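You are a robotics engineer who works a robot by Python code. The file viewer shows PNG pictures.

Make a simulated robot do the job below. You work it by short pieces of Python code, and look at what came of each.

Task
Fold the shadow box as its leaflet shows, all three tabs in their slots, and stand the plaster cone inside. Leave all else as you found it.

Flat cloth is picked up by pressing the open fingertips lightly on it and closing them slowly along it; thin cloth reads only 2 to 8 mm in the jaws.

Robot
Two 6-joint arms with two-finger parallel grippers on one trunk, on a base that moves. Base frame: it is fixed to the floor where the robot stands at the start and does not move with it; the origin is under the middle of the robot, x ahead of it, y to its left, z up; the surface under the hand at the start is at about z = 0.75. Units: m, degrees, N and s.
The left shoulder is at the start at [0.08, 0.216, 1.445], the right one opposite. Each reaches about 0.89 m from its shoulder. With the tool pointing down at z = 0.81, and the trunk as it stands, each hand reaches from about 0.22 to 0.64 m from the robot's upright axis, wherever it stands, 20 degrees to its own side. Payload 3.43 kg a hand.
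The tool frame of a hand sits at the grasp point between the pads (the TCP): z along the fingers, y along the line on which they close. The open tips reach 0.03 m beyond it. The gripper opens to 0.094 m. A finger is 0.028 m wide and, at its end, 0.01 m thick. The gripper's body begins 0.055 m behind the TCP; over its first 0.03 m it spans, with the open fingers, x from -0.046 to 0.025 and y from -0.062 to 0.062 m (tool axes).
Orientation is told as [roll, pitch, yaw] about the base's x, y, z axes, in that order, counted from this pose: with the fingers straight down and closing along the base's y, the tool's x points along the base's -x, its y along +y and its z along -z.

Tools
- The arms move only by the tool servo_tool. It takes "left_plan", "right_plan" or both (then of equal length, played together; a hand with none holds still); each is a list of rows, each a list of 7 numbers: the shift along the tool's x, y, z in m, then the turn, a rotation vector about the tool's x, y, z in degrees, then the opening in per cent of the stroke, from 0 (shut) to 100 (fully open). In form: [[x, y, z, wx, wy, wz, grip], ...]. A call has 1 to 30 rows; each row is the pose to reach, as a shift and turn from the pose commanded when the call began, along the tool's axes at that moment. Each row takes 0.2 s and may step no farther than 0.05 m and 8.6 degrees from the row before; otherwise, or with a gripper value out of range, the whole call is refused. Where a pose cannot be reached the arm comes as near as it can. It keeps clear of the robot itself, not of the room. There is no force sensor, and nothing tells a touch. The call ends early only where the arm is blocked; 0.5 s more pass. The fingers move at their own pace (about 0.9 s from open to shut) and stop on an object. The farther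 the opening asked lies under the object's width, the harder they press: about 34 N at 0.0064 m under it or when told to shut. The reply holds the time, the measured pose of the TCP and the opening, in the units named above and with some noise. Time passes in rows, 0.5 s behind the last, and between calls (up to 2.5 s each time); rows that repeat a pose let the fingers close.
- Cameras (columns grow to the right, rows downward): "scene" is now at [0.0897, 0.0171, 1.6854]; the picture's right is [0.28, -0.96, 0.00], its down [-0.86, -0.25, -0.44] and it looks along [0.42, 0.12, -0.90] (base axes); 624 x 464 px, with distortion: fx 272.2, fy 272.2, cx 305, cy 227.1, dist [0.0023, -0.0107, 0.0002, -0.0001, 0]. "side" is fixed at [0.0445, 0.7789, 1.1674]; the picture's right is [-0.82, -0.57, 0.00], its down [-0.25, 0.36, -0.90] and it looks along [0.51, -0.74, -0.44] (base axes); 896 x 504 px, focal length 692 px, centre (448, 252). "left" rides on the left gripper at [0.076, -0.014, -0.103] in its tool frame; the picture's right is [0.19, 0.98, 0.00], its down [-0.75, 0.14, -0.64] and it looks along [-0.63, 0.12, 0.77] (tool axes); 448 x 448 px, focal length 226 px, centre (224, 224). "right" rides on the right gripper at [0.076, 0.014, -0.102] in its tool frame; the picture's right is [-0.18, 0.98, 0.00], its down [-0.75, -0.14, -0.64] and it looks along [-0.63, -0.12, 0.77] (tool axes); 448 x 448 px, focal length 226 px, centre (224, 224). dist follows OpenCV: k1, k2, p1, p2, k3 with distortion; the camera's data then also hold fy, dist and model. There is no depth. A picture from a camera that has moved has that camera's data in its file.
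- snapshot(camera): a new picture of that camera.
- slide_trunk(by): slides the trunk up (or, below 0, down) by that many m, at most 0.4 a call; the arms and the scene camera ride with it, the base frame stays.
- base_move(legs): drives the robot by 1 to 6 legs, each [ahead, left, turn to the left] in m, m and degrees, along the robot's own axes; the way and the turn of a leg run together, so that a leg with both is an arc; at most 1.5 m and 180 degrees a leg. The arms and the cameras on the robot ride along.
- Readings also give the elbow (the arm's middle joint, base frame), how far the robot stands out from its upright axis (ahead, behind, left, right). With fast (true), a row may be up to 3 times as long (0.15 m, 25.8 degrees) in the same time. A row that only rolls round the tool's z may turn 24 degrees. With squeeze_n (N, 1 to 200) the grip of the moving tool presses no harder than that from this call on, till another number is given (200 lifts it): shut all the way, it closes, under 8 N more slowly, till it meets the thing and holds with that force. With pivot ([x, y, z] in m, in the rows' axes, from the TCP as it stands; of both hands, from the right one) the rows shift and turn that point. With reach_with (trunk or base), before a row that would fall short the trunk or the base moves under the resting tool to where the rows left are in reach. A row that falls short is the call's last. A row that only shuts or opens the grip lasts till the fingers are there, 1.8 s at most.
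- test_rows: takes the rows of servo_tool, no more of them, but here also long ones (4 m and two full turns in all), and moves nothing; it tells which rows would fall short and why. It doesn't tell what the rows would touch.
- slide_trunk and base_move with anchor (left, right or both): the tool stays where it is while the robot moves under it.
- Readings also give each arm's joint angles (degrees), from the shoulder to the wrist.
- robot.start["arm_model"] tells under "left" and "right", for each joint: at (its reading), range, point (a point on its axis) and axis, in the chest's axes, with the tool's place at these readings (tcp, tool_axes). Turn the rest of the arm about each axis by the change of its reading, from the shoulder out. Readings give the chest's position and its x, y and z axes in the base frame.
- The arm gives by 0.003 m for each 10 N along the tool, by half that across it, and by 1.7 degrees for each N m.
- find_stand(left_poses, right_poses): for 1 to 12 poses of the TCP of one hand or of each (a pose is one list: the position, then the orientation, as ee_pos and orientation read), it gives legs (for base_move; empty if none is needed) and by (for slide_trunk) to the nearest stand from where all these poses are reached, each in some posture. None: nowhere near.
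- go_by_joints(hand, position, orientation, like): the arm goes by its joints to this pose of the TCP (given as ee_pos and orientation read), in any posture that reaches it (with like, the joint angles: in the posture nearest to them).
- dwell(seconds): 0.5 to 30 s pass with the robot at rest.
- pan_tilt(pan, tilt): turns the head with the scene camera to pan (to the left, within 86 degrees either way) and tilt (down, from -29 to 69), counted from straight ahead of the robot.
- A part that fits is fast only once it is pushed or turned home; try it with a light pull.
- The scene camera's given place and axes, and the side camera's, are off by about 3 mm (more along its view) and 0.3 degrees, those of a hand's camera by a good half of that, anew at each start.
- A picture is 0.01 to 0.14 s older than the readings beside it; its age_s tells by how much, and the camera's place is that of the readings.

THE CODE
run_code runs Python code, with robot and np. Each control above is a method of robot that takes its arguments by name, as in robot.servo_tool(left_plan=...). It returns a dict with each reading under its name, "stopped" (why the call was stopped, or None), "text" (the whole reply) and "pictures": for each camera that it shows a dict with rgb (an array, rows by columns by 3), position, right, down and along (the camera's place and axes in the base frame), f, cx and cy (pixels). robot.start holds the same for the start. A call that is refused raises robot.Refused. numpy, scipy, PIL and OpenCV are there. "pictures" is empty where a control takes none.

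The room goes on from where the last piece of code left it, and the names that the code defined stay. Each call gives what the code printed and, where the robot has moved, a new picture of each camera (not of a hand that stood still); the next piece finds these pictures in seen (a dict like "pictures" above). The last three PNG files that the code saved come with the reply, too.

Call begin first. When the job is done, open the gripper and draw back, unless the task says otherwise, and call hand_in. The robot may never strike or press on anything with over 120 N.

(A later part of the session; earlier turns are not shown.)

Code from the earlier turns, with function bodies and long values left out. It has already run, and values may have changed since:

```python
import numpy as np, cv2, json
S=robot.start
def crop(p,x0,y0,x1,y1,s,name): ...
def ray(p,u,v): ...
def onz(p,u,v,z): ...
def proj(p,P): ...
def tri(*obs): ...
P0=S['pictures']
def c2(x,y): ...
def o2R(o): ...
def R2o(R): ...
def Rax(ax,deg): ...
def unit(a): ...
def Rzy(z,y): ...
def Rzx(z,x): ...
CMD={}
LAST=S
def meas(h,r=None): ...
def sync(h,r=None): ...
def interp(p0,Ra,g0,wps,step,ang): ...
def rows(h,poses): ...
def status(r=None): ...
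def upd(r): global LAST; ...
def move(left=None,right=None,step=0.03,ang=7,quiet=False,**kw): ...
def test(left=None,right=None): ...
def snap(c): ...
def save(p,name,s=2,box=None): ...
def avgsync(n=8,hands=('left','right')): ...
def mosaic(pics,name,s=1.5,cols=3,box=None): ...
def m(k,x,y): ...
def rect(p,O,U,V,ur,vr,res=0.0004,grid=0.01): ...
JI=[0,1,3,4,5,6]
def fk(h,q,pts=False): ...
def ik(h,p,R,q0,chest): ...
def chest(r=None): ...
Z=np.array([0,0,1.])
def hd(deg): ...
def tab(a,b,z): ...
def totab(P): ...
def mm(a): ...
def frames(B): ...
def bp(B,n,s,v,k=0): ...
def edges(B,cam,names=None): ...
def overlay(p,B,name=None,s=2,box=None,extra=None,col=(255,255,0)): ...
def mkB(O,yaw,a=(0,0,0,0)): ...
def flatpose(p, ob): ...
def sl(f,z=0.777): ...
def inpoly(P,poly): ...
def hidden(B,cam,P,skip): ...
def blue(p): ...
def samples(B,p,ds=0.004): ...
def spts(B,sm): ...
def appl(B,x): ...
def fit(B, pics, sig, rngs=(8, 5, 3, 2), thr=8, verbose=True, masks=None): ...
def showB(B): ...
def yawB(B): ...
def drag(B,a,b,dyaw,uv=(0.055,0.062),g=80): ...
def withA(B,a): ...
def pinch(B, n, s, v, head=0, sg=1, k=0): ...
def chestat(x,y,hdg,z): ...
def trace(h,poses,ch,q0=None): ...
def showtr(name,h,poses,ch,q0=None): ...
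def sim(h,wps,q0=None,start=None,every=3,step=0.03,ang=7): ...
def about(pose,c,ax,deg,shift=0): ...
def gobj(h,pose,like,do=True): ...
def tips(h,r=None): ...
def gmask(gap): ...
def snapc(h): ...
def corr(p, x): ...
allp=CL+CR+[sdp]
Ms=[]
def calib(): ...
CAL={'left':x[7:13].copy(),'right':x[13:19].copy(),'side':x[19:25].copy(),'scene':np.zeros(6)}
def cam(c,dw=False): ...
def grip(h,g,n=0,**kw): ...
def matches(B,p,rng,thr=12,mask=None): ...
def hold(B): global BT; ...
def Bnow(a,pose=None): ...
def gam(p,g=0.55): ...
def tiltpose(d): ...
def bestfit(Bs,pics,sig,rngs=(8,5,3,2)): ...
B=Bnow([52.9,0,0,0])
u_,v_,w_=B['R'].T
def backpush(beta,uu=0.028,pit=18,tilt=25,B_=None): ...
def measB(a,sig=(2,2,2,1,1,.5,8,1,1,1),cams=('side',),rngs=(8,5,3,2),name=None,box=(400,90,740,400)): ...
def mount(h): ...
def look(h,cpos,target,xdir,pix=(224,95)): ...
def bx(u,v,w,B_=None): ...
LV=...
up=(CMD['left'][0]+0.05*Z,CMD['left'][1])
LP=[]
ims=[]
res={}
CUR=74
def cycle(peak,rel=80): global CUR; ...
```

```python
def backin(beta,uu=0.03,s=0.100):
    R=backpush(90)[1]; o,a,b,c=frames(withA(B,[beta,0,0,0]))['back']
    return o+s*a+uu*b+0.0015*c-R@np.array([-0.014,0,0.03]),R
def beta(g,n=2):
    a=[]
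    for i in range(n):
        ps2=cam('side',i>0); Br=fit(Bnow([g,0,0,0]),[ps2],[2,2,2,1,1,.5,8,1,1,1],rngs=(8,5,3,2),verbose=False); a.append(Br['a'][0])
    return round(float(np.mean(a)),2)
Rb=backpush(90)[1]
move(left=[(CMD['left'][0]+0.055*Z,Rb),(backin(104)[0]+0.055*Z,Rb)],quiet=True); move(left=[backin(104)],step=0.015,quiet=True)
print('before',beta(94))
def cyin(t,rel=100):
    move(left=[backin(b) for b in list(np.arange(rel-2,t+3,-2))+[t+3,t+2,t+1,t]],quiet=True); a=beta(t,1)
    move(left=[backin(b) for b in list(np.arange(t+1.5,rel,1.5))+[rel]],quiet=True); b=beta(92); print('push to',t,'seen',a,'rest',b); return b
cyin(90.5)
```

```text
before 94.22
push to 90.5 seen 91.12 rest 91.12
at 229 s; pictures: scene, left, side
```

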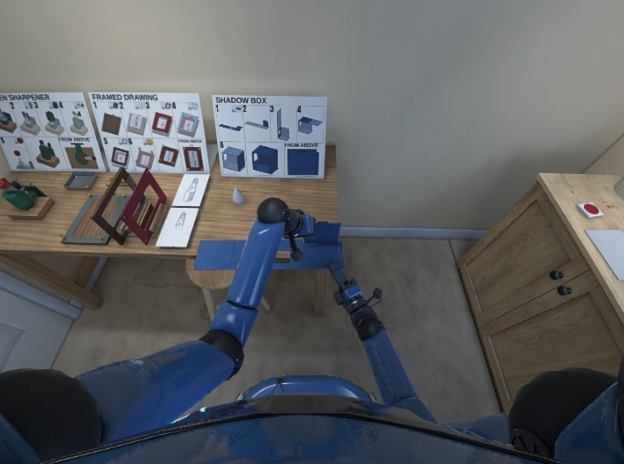

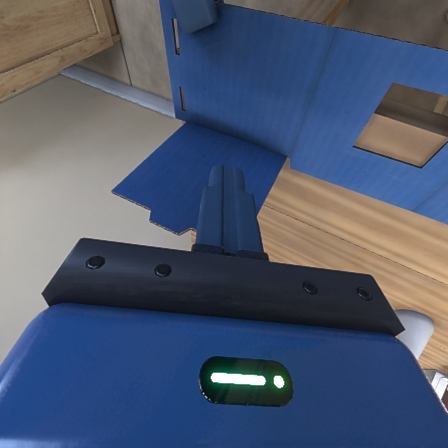

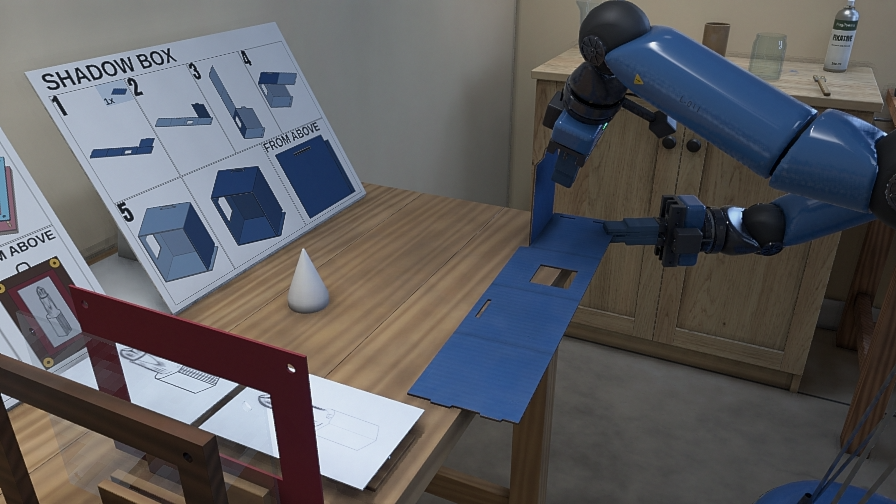

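```python
move(left=[backin(b) for b in (98,96,94,93,92,91,90.5)],quiet=True)
for t in np.arange(90.2,88.3,-0.25):
    move(left=[backin(t)],quiet=True); a=beta(90.5,2); print(round(t,2),a,(meas('left')[0]-CMD['left'][0])@v_*1000)
    if a<90.22: break
move(left=[backin(b) for b in (91,93,96,100,104)],quiet=True)
print('rest',beta(90,3))
move(left=[(CMD['left'][0]+0.055*Z,Rb)],quiet=True)
LV=[look('left',bx(-0.17,0.07,0.21),bx(0.03,0.08,0.06),-Z,(224,80)),look('left',bx(-0.19,0.02,0.13),bx(0.03,0.07,0.06),-Z,(224,80))]
for ps_ in LV:
    move(left=[ps_],quiet=True); p=cam('left',True); Bf=fit(Bnow([90,0,0,0]),[p],(3,3,3,.6,.6,.6,3,0.3,0.3,0.3),rngs=(5,3,2,1.5))
```

```text
90.2 91.05 -1.8135064303532662
89.95 90.45 -0.18998303900944558
89.7 89.88 0.7410400122478282
rest 89.77
fit dx [ 0.68  0.81  0.26  0.15  0.14  0.13 -0.19  0.    0.    0.  ] sd [0.21 0.7  0.44 0.22 0.27 0.1  0.27 0.3  0.3  0.3 ] med 0.11 {'floor': 61, 'back': 74}
  O(table) [-0.1215 -0.0408  0.7517] rpy [ -0.11   0.17 -78.17] ang [89.81  0.    0.    0.  ]
fit dx [ 0.03  0.83 -0.88 -0.35  0.02  0.21 -0.11  0.    0.    0.  ] sd [0.49 0.9  0.98 0.84 0.3  0.15 0.42 0.3  0.3  0.3 ] med 0.07 {'floor': 44, 'back': 52}
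  O(table) [-0.1215 -0.0415  0.75  ] rpy [ -0.09  -0.34 -78.08] ang [89.89  0.    0.    0.  ]
at 241 s; pictures: scene, left, side
```

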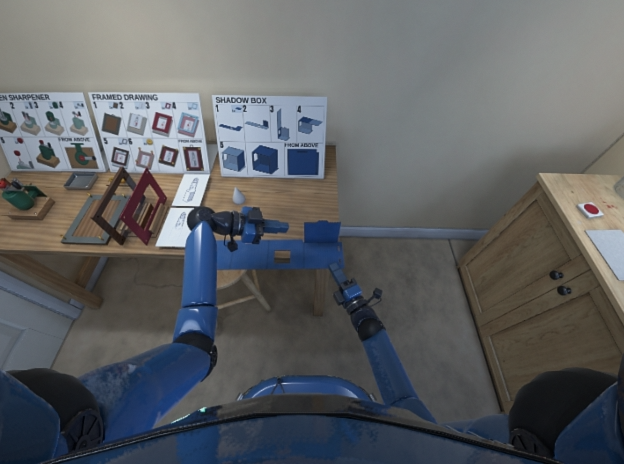

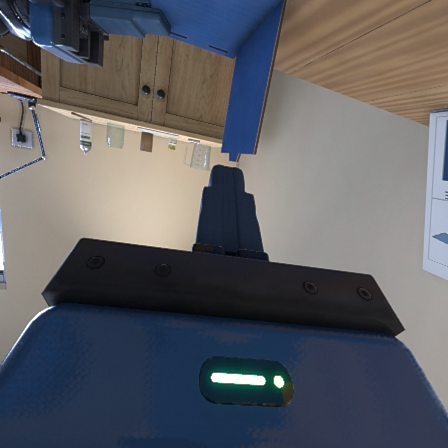

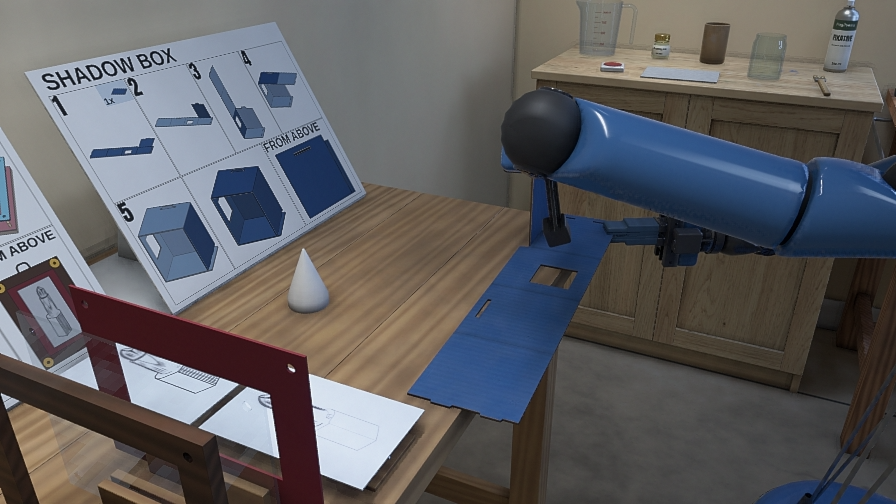

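```python
ps=cam('side')
Bq=Bnow([89.8,0,0,0]); Bq=mkB(tab(-0.1210,-0.0412,0.7514),-78.17,[89.8,0,0,0]); B=Bq; u_,v_,w_=B['R'].T; hold(B)
seq=[(a1,0) for a1 in range(0,90,10)]+[(90,a2) for a2 in range(0,91,10)]
for head in (0,15,25):
  for sg in (-1,1):
    poses=[pinch(withA(B,[90,a1,a2,0]),'roof',0.04,-0.012,head,sg) for a1,a2 in seq]
    for seed in ([0,-10,0,75,0,30,0],[0,-10,0,75,120,-30,0],[0,-10,0,75,-120,-30,0]):
        Q,E=trace('left',poses,chest(),seed)
        if max(E)<15: print(head,sg,'err',round(max(E),1),'step',np.abs(np.diff(Q,axis=0)).max().round(),np.round(Q[::3][:,JI]).astype(int).tolist())
```

```text
0 -1 err 0.3 step 23.0 [[-14, -14, 73, 27, 34, 67], [-20, -19, 94, 54, 26, 9], [-33, -18, 104, 84, 34, -52], [-46, -10, 101, 91, 47, -91], [-49, -8, 98, 90, 50, -120], [-51, -6, 93, 88, 51, -147], [-51, -4, 88, 85, 52, -172]]
0 1 err 0.2 step 23.0 [[-14, -14, 73, -153, -34, 67], [-20, -19, 94, -126, -26, 9], [-33, -18, 104, -96, -34, -52], [-46, -10, 101, -89, -47, -91], [-49, -8, 98, -90, -50, -120], [-51, -6, 93, -92, -51, -147], [-51, -4, 88, -95, -52, -172]]
15 -1 err 0.0 step 15.0 [[-27, -10, 70, 61, 50, 41], [-30, -14, 84, 62, 51, 4], [-37, -13, 91, 63, 51, -32], [-45, -8, 89, 63, 51, -66], [-45, -9, 90, 61, 43, -93], [-44, -9, 92, 65, 35, -126], [-44, -10, 94, 79, 30, -167]]
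15 -1 err 0.0 step 15.0 [[-27, -10, 70, 61, 50, 41], [-30, -14, 84, 62, 51, 4], [-37, -13, 91, 63, 51, -32], [-45, -8, 89, 63, 51, -66], [-45, -9, 90, 61, 43, -93], [-44, -9, 92, 65, 35, -126], [-44, -10, 94, 79, 30, -167]]
15 1 err 0.0 step 15.0 [[-27, -10, 70, -119, -50, 41], [-30, -14, 84, -118, -51, 4], [-37, -13, 91, -117, -51, -32], [-45, -8, 89, -117, -51, -66], [-45, -9, 90, -119, -43, -93], [-44, -9, 92, -115, -35, -126], [-44, -10, 94, -101, -30, -167]]
25 -1 err 0.0 step 25.0 [[-32, -6, 66, 72, 62, 34], [-34, -8, 76, 64, 65, 4], [-38, -8, 81, 55, 64, -25], [-44, -5, 80, 48, 59, -52], [-41, -8, 84, 38, 45, -73], [-38, -10, 90, 36, 28, -99], [-37, -12, 95, 63, 14, -152]]
25 -1 err 0.0 step 25.0 [[-32, -6, 66, 72, 62, 34], [-34, -8, 76, 64, 65, 4], [-38, -8, 81, 55, 64, -25], [-44, -5, 80, 48, 59, -52], [-41, -8, 84, 38, 45, -73], [-38, -10, 90, 36, 28, -99], [-37, -12, 95, 63, 14, -152]]
25 1 err 0.0 step 25.0 [[-32, -6, 66, -108, -62, 34], [-34, -8, 76, -116, -65, 4], [-38, -8, 81, -125, -64, -25], [-44, -5, 80, -132, -59, -52], [-40, -8, 84, -142, -45, -73], [-38, -10, 90, -144, -28, -98], [-37, -12, 95, -117, -14, -152]]
at 241 s; pictures: none, as the robot has not moved
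```

```python
HS,HV,HH=0.04,-0.013,20
def LR(a1,a2,B_=None): return pinch(withA(B_ or B,[90,a1,a2,0]),'roof',HS,HV,HH,-1)
PL=LR(0,0); preL=(PL[0]-0.05*PL[1][:,2],PL[1]); farL=(preL[0]+0.09*Z-0.03*v_-0.06*u_,PL[1])
w1=(tab(-0.28,-0.10,0.93),o2R([0,-55,-10]))
sim('left',[(CMD['left'][0]+0.04*Z-0.04*u_,CMD['left'][1]),w1])
move(left=[(CMD['left'][0]+0.04*Z-0.04*u_,CMD['left'][1]),w1])
q=gobj('left',farL,[-25,-20,0,90,70,55,35],do=False)
q=sim('left',[preL,PL]+[LR(a,0) for a in range(5,91,5)]+[LR(90,a) for a in range(5,91,5)],q0=q,start=farL,every=4)
```

```text
left err 0.0 max step 8.1 [[11, 15, 94, 66, -97, -72], [12, 2, 112, 57, -87, -59], [11, -11, 126, 44, -75, -46], [4, -22, 135, 23, -63, -26]]
left [0.2633 0.1339 0.9297] [ -0.7 -55.2  -9.6] gap 0.0 err mm [-1.9  0.2 -0.3] deg 0.5 q [4.3, -21.7, 0.0, 134.9, 23.8, -63.1, -26.3]
right [ 0.3597 -0.122   0.751 ] [-89.9  -0.2 126.7] gap 0.0018 err mm [ 1.1 -1.1 -0.7] deg 0.2 q [-7.2, -11.2, 0.0, 71.1, -33.3, 34.6, -61.5]
target q [-30. -28.   0. 101.  77.  53.  21.] err 0.0
  tip(table) [-0.2722 -0.0775  0.913 ]
  tip(table) [-0.2305 -0.0536  0.93  ]
  tip(table) [-0.2108 -0.0428  0.9427]
  tip(table) [-0.2153 -0.0417  0.9422]
  tip(table) [-0.2408 -0.0502  0.9235]
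  tip(table) [-0.2815 -0.0721  0.8873]
  tip(table) [-0.3314 -0.1116  0.8414]
left err 0.0 max step 9.7 [[-36, -21, 88, 76, 60, 27], [-30, -8, 68, 67, 57, 37], [-31, -11, 77, 65, 58, 15], [-34, -12, 83, 62, 58, -7], [-38, -11, 86, 59, 58, -28], [-43, -8, 86, 56, 56, -49], [-44, -7, 86, 53, 51, -66], [-43, -8, 87, 50, 43, -83], [-42, -10, 90, 50, 35, -102], [-41, -11, 92, 57, 27, -128], [-40, -11, 95, 74, 22, -163]]
at 244 s; pictures: scene, left, side
```

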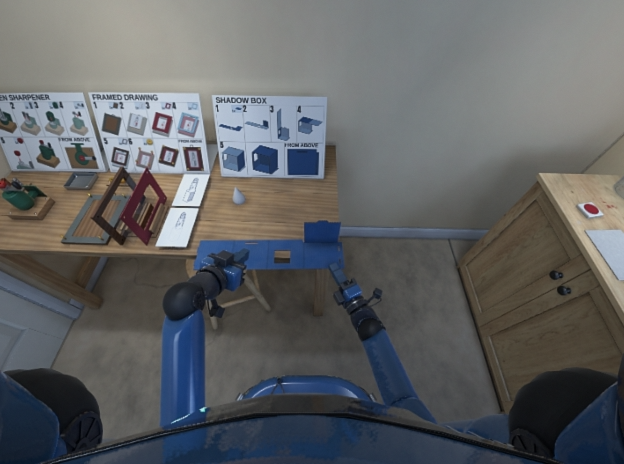

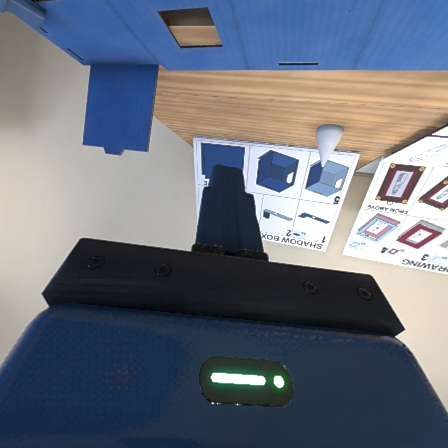

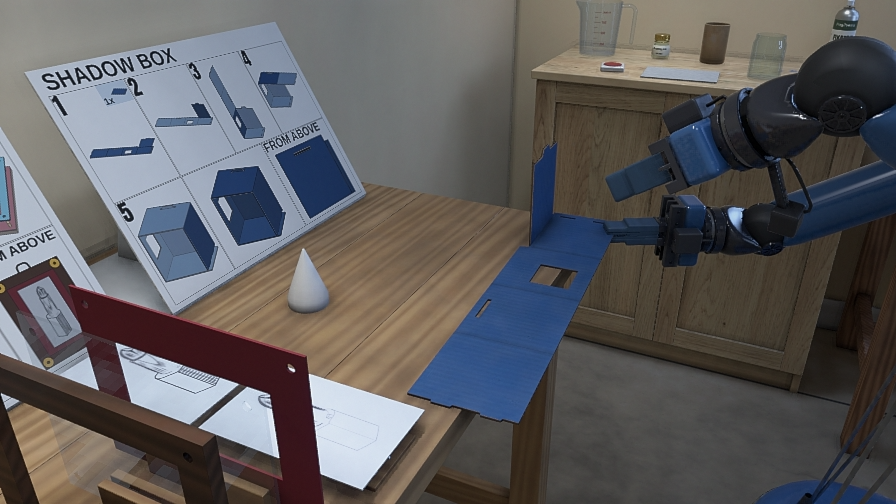

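```python
gobj('left',farL,[-30,-28,0,101,77,53,21])
move(left=[(preL[0],preL[1],25)],step=0.02,quiet=True)
move(left=[(PL[0],PL[1],25)],step=0.007)
pl=cam('left',True)
ex=np.vstack([tips('left'),[bp(B,'roof',s,0,k) for k in (-0.0015,0.0015) for s in (-0.02,0.0,0.02)]])
overlay(gam(pl),None,'a.png',4.5,(130,0,330,260),extra=ex)
```

```text
target q [-30. -28.   0. 101.  77.  53.  21.] err 0.0
  tip(table) [-0.2722 -0.0775  0.913 ]
  tip(table) [-0.2305 -0.0536  0.93  ]
  tip(table) [-0.2108 -0.0428  0.9427]
  tip(table) [-0.2153 -0.0417  0.9422]
  tip(table) [-0.2408 -0.0502  0.9235]
  tip(table) [-0.2815 -0.0721  0.8873]
  tip(table) [-0.3314 -0.1116  0.8414]
None
left [0.2198 0.1673 0.8399] [-90.2   0.3 121.6] gap 0.0 err mm [ 0.1  0.6 -1.5] deg 0.4 q [-30.0, -28.3, 0.0, 101.1, 76.1, 52.6, 22.3]
right [ 0.3598 -0.1219  0.751 ] [-89.9  -0.2 126.7] gap 0.0018 err mm [ 1.2 -1.  -0.7] deg 0.2 q [-7.2, -11.2, 0.0, 71.1, -33.3, 34.7, -61.5]
left [0.304  0.14   0.7502] [-90.2  -0.1 121.8] gap 0.0242 err mm [ 0.1 -0.5 -1.2] deg 0.2 q [-29.5, -8.1, 0.0, 67.9, 67.0, 56.3, 37.3]
right [ 0.3598 -0.1219  0.7509] [-89.9  -0.2 126.7] gap 0.0018 err mm [ 1.2 -1.  -0.8] deg 0.2 q [-7.2, -11.2, 0.0, 71.1, -33.4, 34.7, -61.5]
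at 252 s; pictures: scene, left, side, a.png
```

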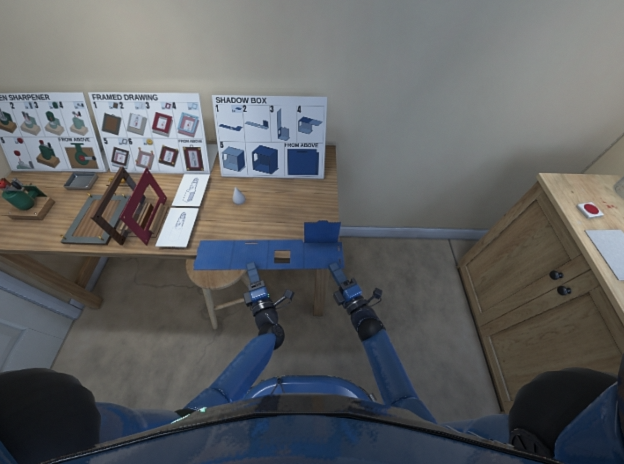

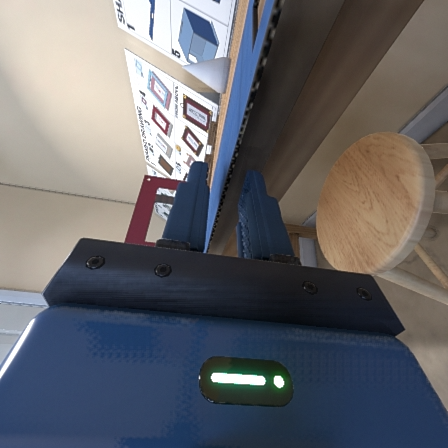

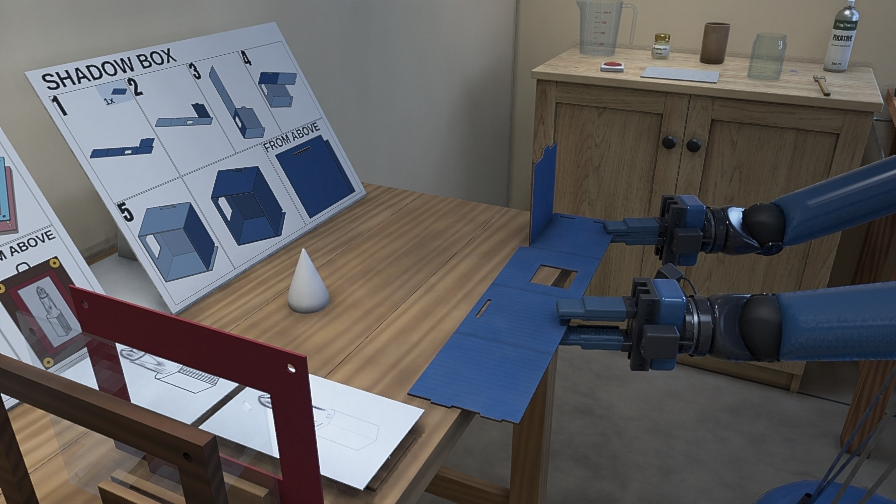

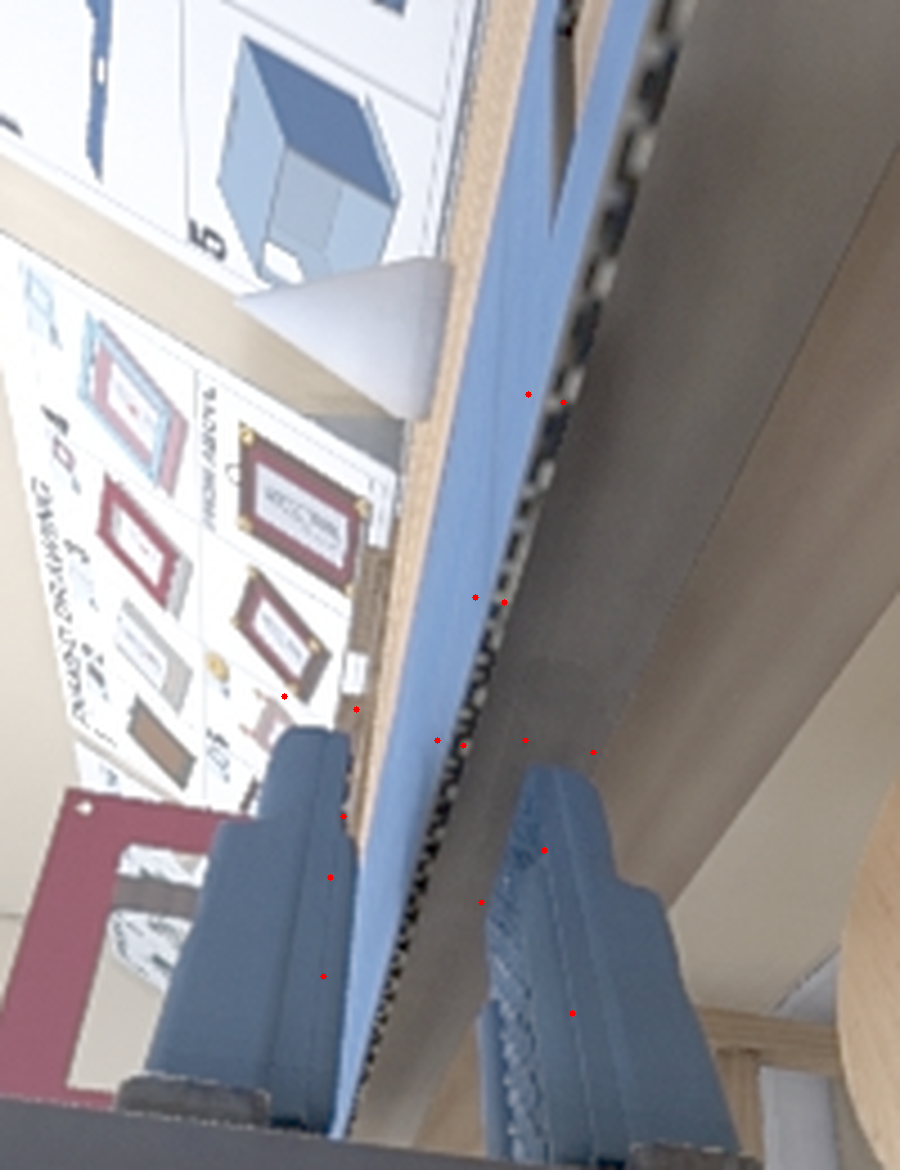

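```python
move(left=[(PL[0]-0.0005*Z,PL[1],9)],quiet=True); grip('left',0,2)
assert LAST['left_finger_gap']<0.003
dL=-0.0005
def LRo(a1,a2):
    p,R=LR(a1,a2); return p+R@(PL[1].T@(dL*Z)),R
move(left=[LRo(a,0) for a in np.arange(2,30.1,2)])
B2=measB([89.8,30,0,0],sig=(2,2,2,1,1,.5,2,3,3,3),name='a.png',box=(380,60,800,400))
```

```text
left [0.3039 0.1407 0.7506] [-90.2   0.  121.8] gap 0.0018 err mm [ 0.   0.2 -0.3] deg 0.2 q [-29.5, -8.0, 0.0, 67.8, 66.9, 56.4, 37.4]
right [ 0.3597 -0.1221  0.7509] [-89.9  -0.2 126.7] gap 0.0018 err mm [ 1.1 -1.2 -0.8] deg 0.2 q [-7.2, -11.2, 0.0, 71.0, -33.3, 34.8, -61.6]
left [0.3082 0.1199 0.8318] [-101.1  -28.   124.6] gap 0.0018 err mm [-0.   0.2  0.8] deg 0.1 q [-32.0, -11.5, 0.0, 80.8, 63.3, 57.9, 3.5]
right [ 0.359  -0.1216  0.7513] [-89.9  -0.2 126.7] gap 0.0018 err mm [ 0.4 -0.7 -0.4] deg 0.2 q [-7.1, -11.3, 0.0, 71.1, -33.6, 34.8, -61.3]
fit dx [ 2.73 -5.27 -1.81  0.17 -0.08 -0.13 -0.09 -1.42  1.29 -0.27] sd [1.21 2.62 1.22 0.14 0.16 0.07 0.21 0.26 0.25 0.24] med 0.09 {'floor': 27, 'back': 74, 'left': 35, 'roof': 40, 'right': 62}
  O(table) [-0.1155 -0.0392  0.7497] rpy [  0.11   0.15 -78.3 ] ang [89.71 28.58  1.29 -0.27]
at 256 s; pictures: scene, left, side, a.png
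```

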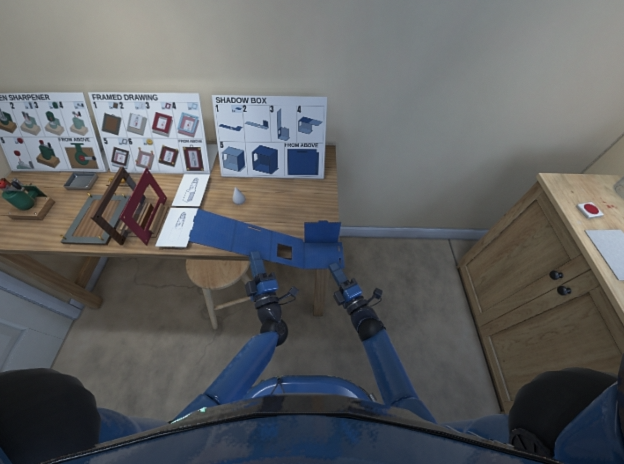

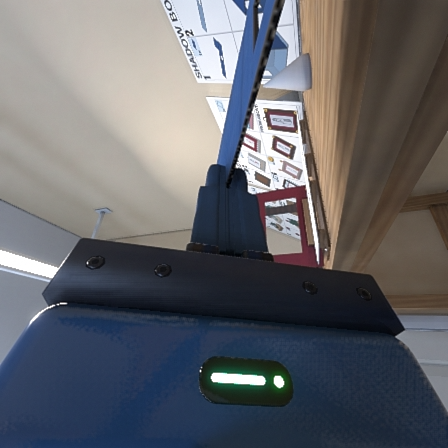

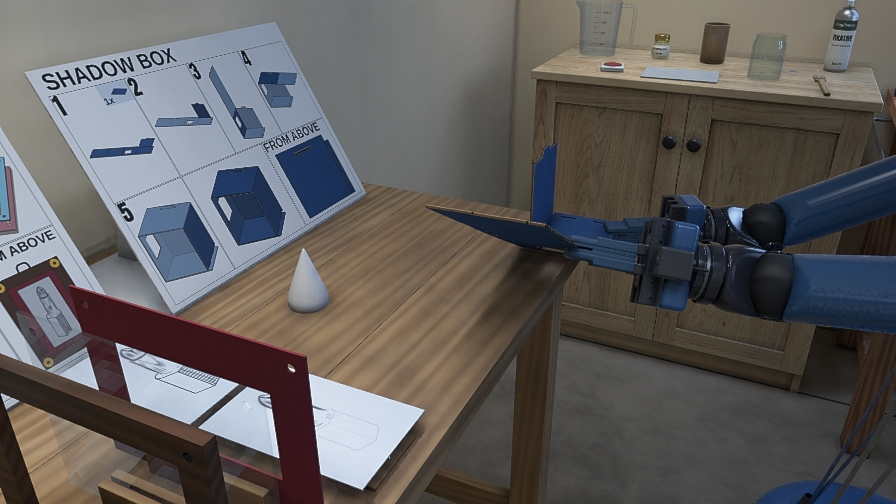

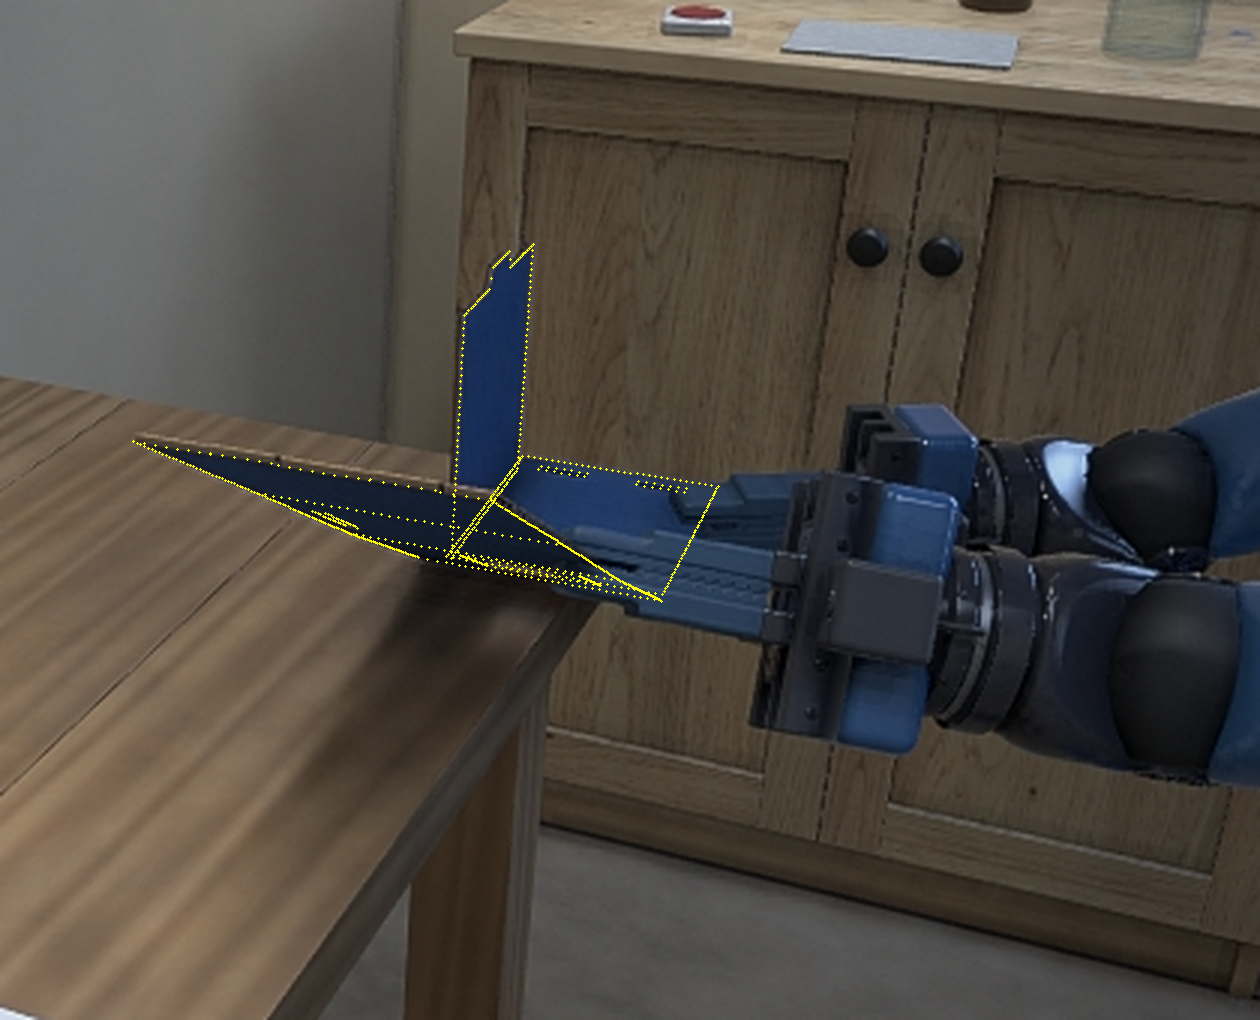

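```python
move(left=[LRo(a,0) for a in np.arange(32,86.1,2)])
B2=measB([89.8,85,1,0],sig=(1,1,1,.5,.5,.3,2,3,3,3),name='a.png',box=(380,0,800,330))
pr=cam('right'); overlay(gam(pr,.7),B2,'b.png',3.5,(0,0,330,260))
```

```text
left [ 0.3341 -0.004   0.9132] [-168.9  -69.4 -178.7] gap 0.0018 err mm [-0.2  0.7  2.2] deg 0.3 q [-43.9, -7.6, 0.0, 86.1, 55.2, 55.2, -54.8]
right [ 0.3589 -0.1215  0.7512] [-89.9   0.  126.6] gap 0.0018 err mm [ 0.3 -0.6 -0.5] deg 0.1 q [-7.2, -11.2, 0.0, 71.0, -33.1, 34.7, -61.8]
fit dx [ 0.59 -1.61 -1.46 -0.89 -0.27 -0.18 -0.06  2.11 -0.31  0.57] sd [0.53 0.99 0.47 0.13 0.1  0.22 0.81 0.38 0.71 0.92] med 0.12 {'floor': 63, 'back': 11, 'left': 118, 'roof': 73, 'right': 42}
  O(table) [-0.1195 -0.0407  0.7489] rpy [  0.08  -0.92 -78.35] ang [89.74 87.11  0.69  0.57]
at 262 s; pictures: scene, left, side, a.png, b.png
```

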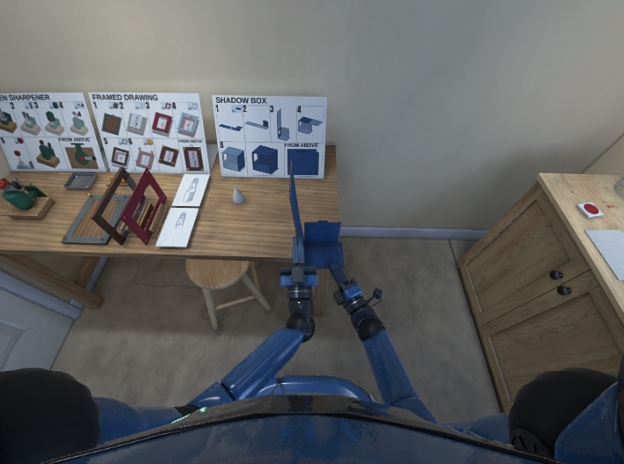

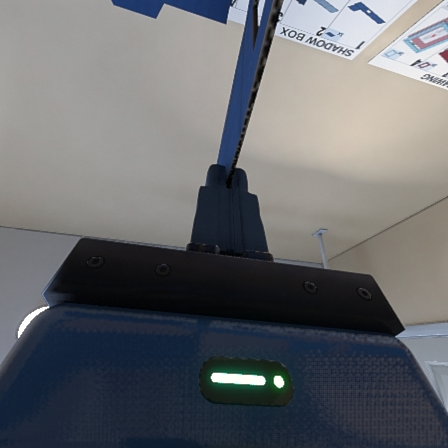

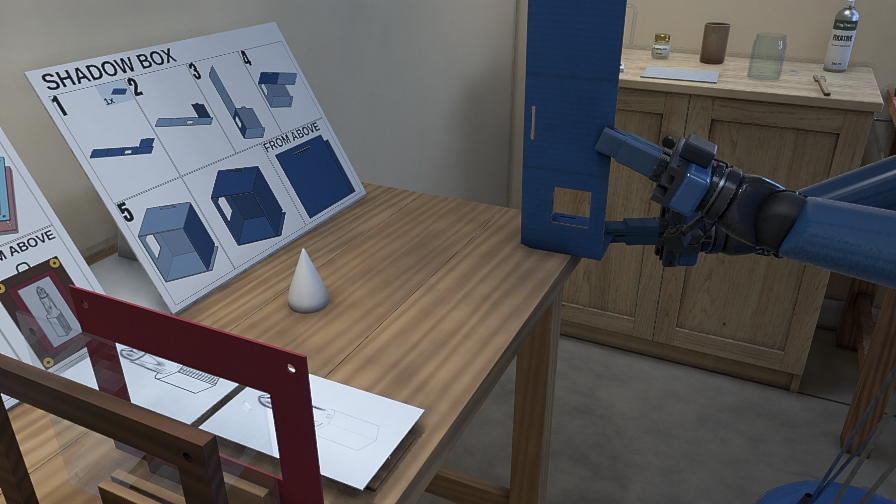

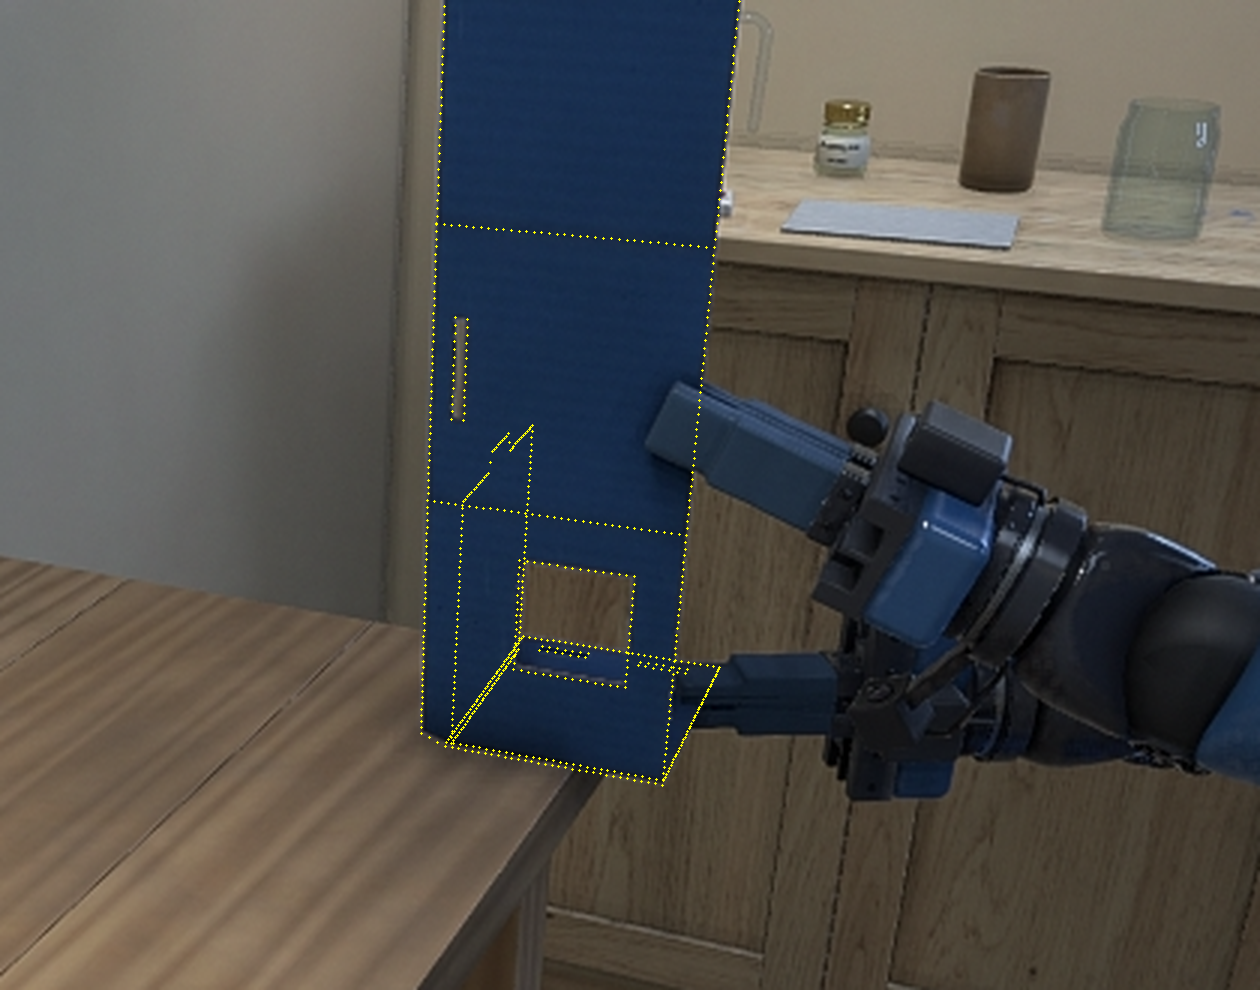

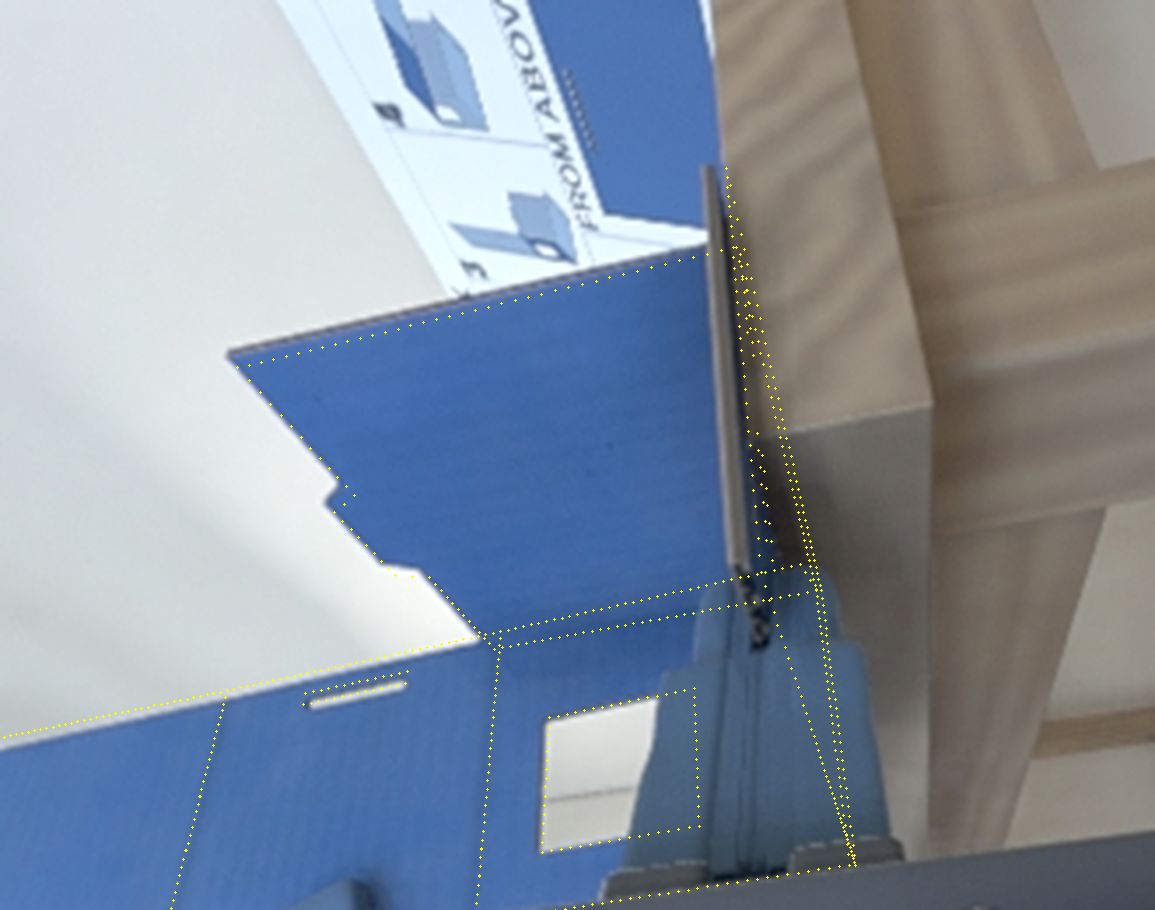

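```python
Br=fit(Bnow([89.8,85.5,0.5,0]),[pr],(2,2,2,.6,.6,.6,0.2,2,2,2),rngs=(6,4,2,1.5))
move(left=[LRo(a,0) for a in (87,88,89,89.5)],quiet=True)
pr=cam('right',True); Br=fit(Bnow([89.8,89.5,0,0]),[pr],(2,2,2,.6,.6,.6,0.2,2,2,2),rngs=(6,4,2,1.5))
move(left=[LRo(89.5,a) for a in np.arange(2.5,55.1,2.5)])
pr=cam('right',True); Br=fit(Bnow([89.8,89.5,55,0]),[pr],(2,2,2,.6,.6,.6,1,2,2,2),rngs=(6,4,2,1.5))
overlay(gam(pr,.7),Br,'b.png',3.5,(0,0,330,300))
B2=measB([89.8,89.5,55,0],sig=(1,1,1,.2,.2,.3,2,3,3,3),name='a.png',box=(380,0,800,330))
```

```text
fit dx [ 2.76 -0.36  1.69 -0.01 -0.45 -0.15 -0.95 -0.93  0.88  0.85] sd [0.74 0.66 0.29 0.16 0.15 0.22 0.23 0.44 0.6  0.5 ] med 0.08 {'floor': 7, 'back': 57, 'left': 14, 'roof': 51, 'right': 28}
  O(table) [-0.1203 -0.0384  0.7526] rpy [  0.44  -0.1  -78.32] ang [88.85 84.57  1.38  0.85]
fit dx [ 2.78 -0.23  1.83 -0.07 -0.53 -0.14 -1.09 -0.93  0.78  1.03] sd [0.81 0.72 0.32 0.17 0.18 0.24 0.29 0.48 0.63 0.62] med 0.11 {'floor': 7, 'back': 55, 'left': 16, 'roof': 51, 'right': 21}
  O(table) [-0.1204 -0.0383  0.7526] rpy [  0.51  -0.18 -78.32] ang [88.71 88.57  0.78  1.03]
left [ 0.3436 -0.0486  0.8971] [ 103.8  -33.2 -102.7] gap 0.0018 err mm [ 0.5 -1.9  2.1] deg 0.4 q [-41.1, -10.1, 0.0, 90.9, 50.6, 32.4, -107.1]
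right [ 0.3579 -0.1214  0.751 ] [-89.9  -0.1 126.7] gap 0.0018 err mm [-0.7 -0.5 -0.7] deg 0.1 q [-7.2, -11.2, 0.0, 71.1, -33.5, 34.7, -61.4]
fit dx [ 2.33 -0.32  1.66 -0.11 -0.98 -0.18 -1.87 -1.48  2.33 -0.1 ] sd [0.91 0.79 0.37 0.17 0.33 0.23 0.41 0.58 0.72 1.83] med 0.12 {'floor': 5, 'back': 53, 'left': 17, 'roof': 48, 'right': 3}
  O(table) [-0.1205 -0.0388  0.7519] rpy [  0.94  -0.3  -78.35] ang [87.93 88.02 57.33 -0.1 ]
fit dx [ 0.29 -0.09 -1.2  -0.8  -0.1  -0.19 -2.29  0.78 -0.22  0.82] sd [0.34 0.66 0.32 0.13 0.09 0.1  2.3  0.4  0.54 0.67] med 0.12 {'floor': 62, 'back': 4, 'left': 122, 'roof': 73, 'right': 82}
  O(table) [-0.121  -0.0407  0.7494] rpy [ -0.07  -0.8  -78.36] ang [87.51 90.28 54.78  0.82]
at 269 s; pictures: scene, left, side, b.png, a.png
```

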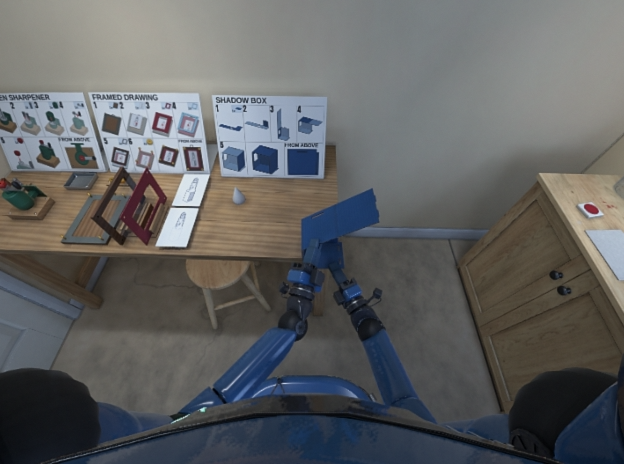

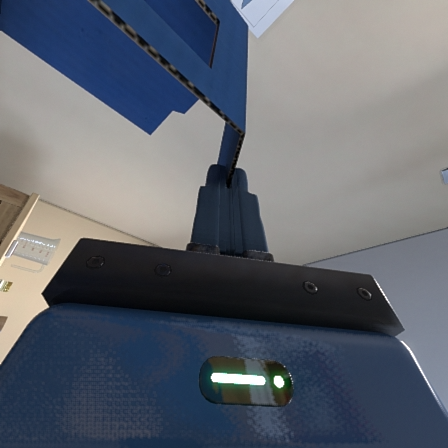

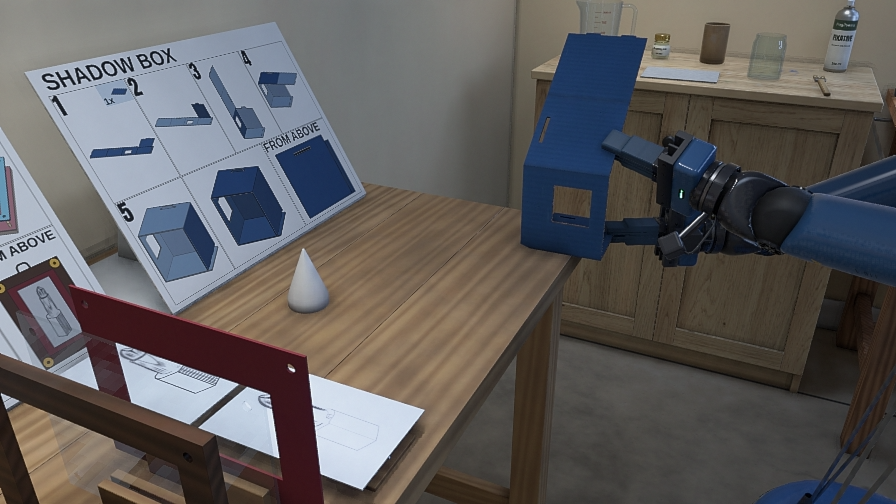

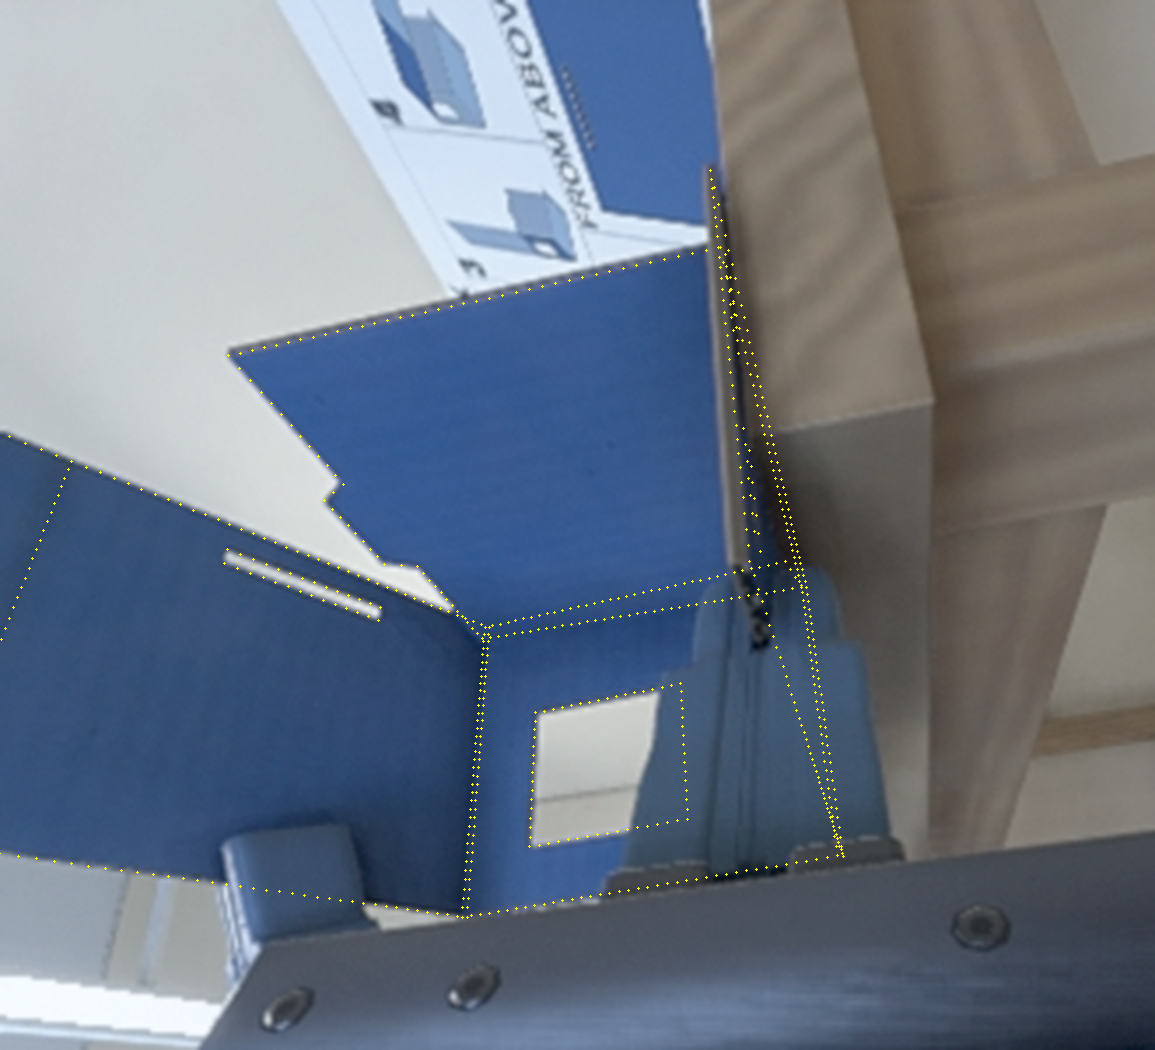

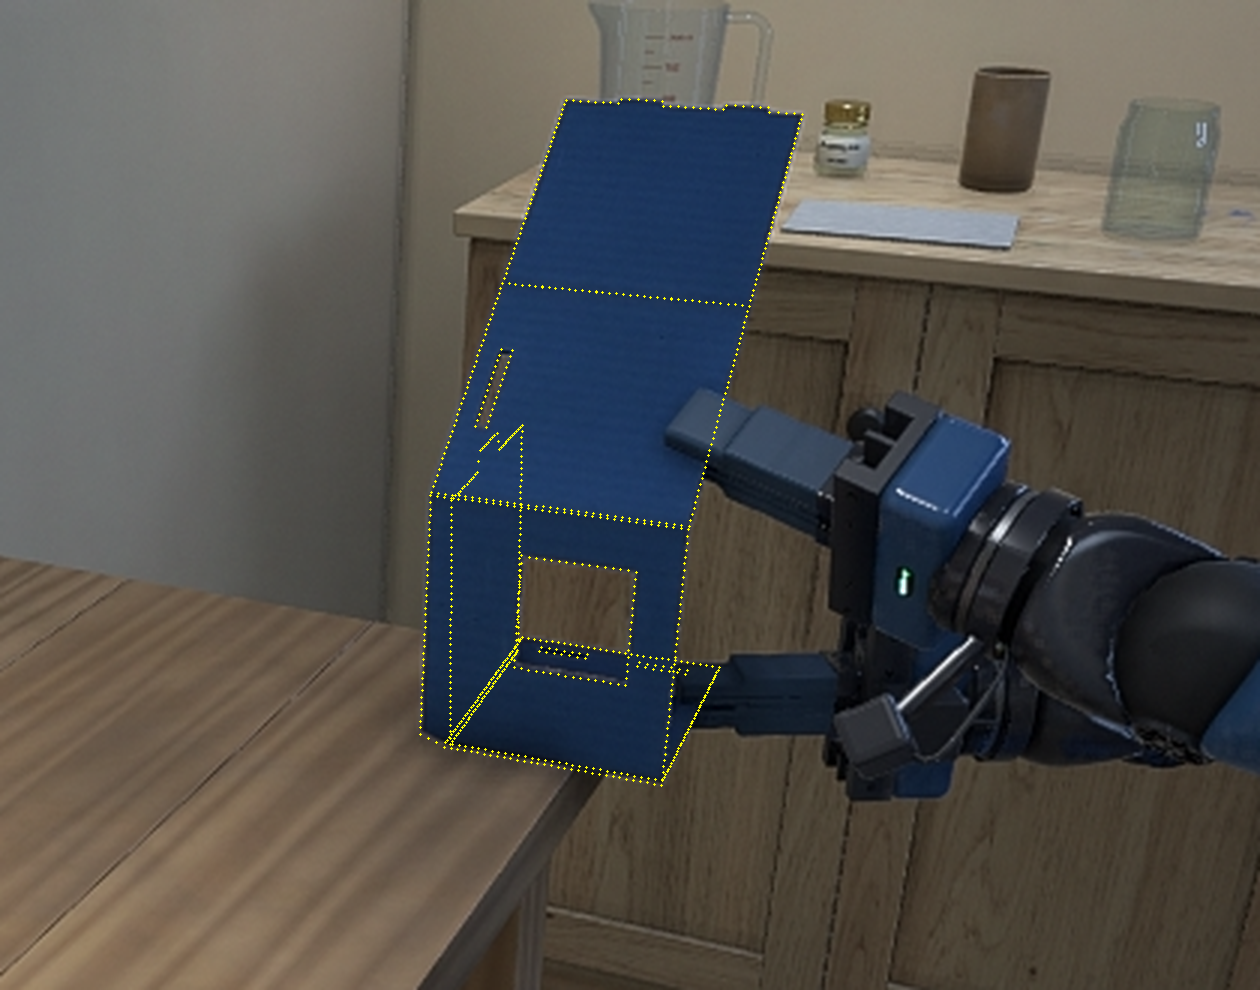

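```python
move(left=[LRo(89.5,a) for a in np.arange(57,77.1,2)])
pr=cam('right',True); Br=fit(Bnow([89.8,89.5,77,0]),[pr],(2,2,2,.6,.6,.6,1,2,2,2),rngs=(6,4,2,1.5))
overlay(gam(pr,.7),Br,'b.png',3.5,(0,0,330,300))
save(gam(pr,.7),'a.png',12,(50,90,150,190))
pl=cam('left'); Bl_=fit(Bnow([89.8,89.5,77,0]),[pl],(3,3,3,.6,.6,.6,1,2,2,2),rngs=(6,4,2,1.5)); overlay(gam(pl,.7),Bl_,'c.png',3.5,(0,0,330,240))
```

```text
left [ 0.345  -0.0529  0.8807] [ 94.9 -12.8 -99.1] gap 0.0018 err mm [ 0.6  0.2 -0.5] deg 0.4 q [-40.3, -11.1, 0.0, 93.4, 60.0, 24.5, -136.6]
right [ 0.3576 -0.1213  0.751 ] [-89.9  -0.1 126.7] gap 0.0018 err mm [-1.  -0.4 -0.7] deg 0.1 q [-7.2, -11.2, 0.0, 71.1, -33.3, 34.7, -61.6]
fit dx [ 1.93 -0.89  1.43  0.01 -0.31  0.41 -0.69 -2.37  0.98  2.63] sd [0.46 0.48 0.26 0.15 0.22 0.25 0.35 0.5  0.53 1.32] med 0.1 {'floor': 5, 'back': 44, 'left': 15, 'roof': 15, 'right': 4}
  O(table) [-0.1194 -0.0399  0.7525] rpy [  0.31  -0.06 -77.76] ang [89.11 87.13 77.98  2.63]
fit dx [-1.8  -0.09 -1.06 -0.02  0.09 -0.12 -1.06 -2.31 -0.    0.  ] sd [0.26 0.18 0.08 0.07 0.1  0.08 0.33 0.18 2.   2.  ] med 0.16 {'floor': 36, 'back': 39, 'left': 79}
  O(table) [-0.1213 -0.0429  0.7504] rpy [ -0.1    0.   -78.29] ang [88.74 87.19 77.    0.  ]
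at 272 s; pictures: scene, left, side, b.png, a.png, c.png
```

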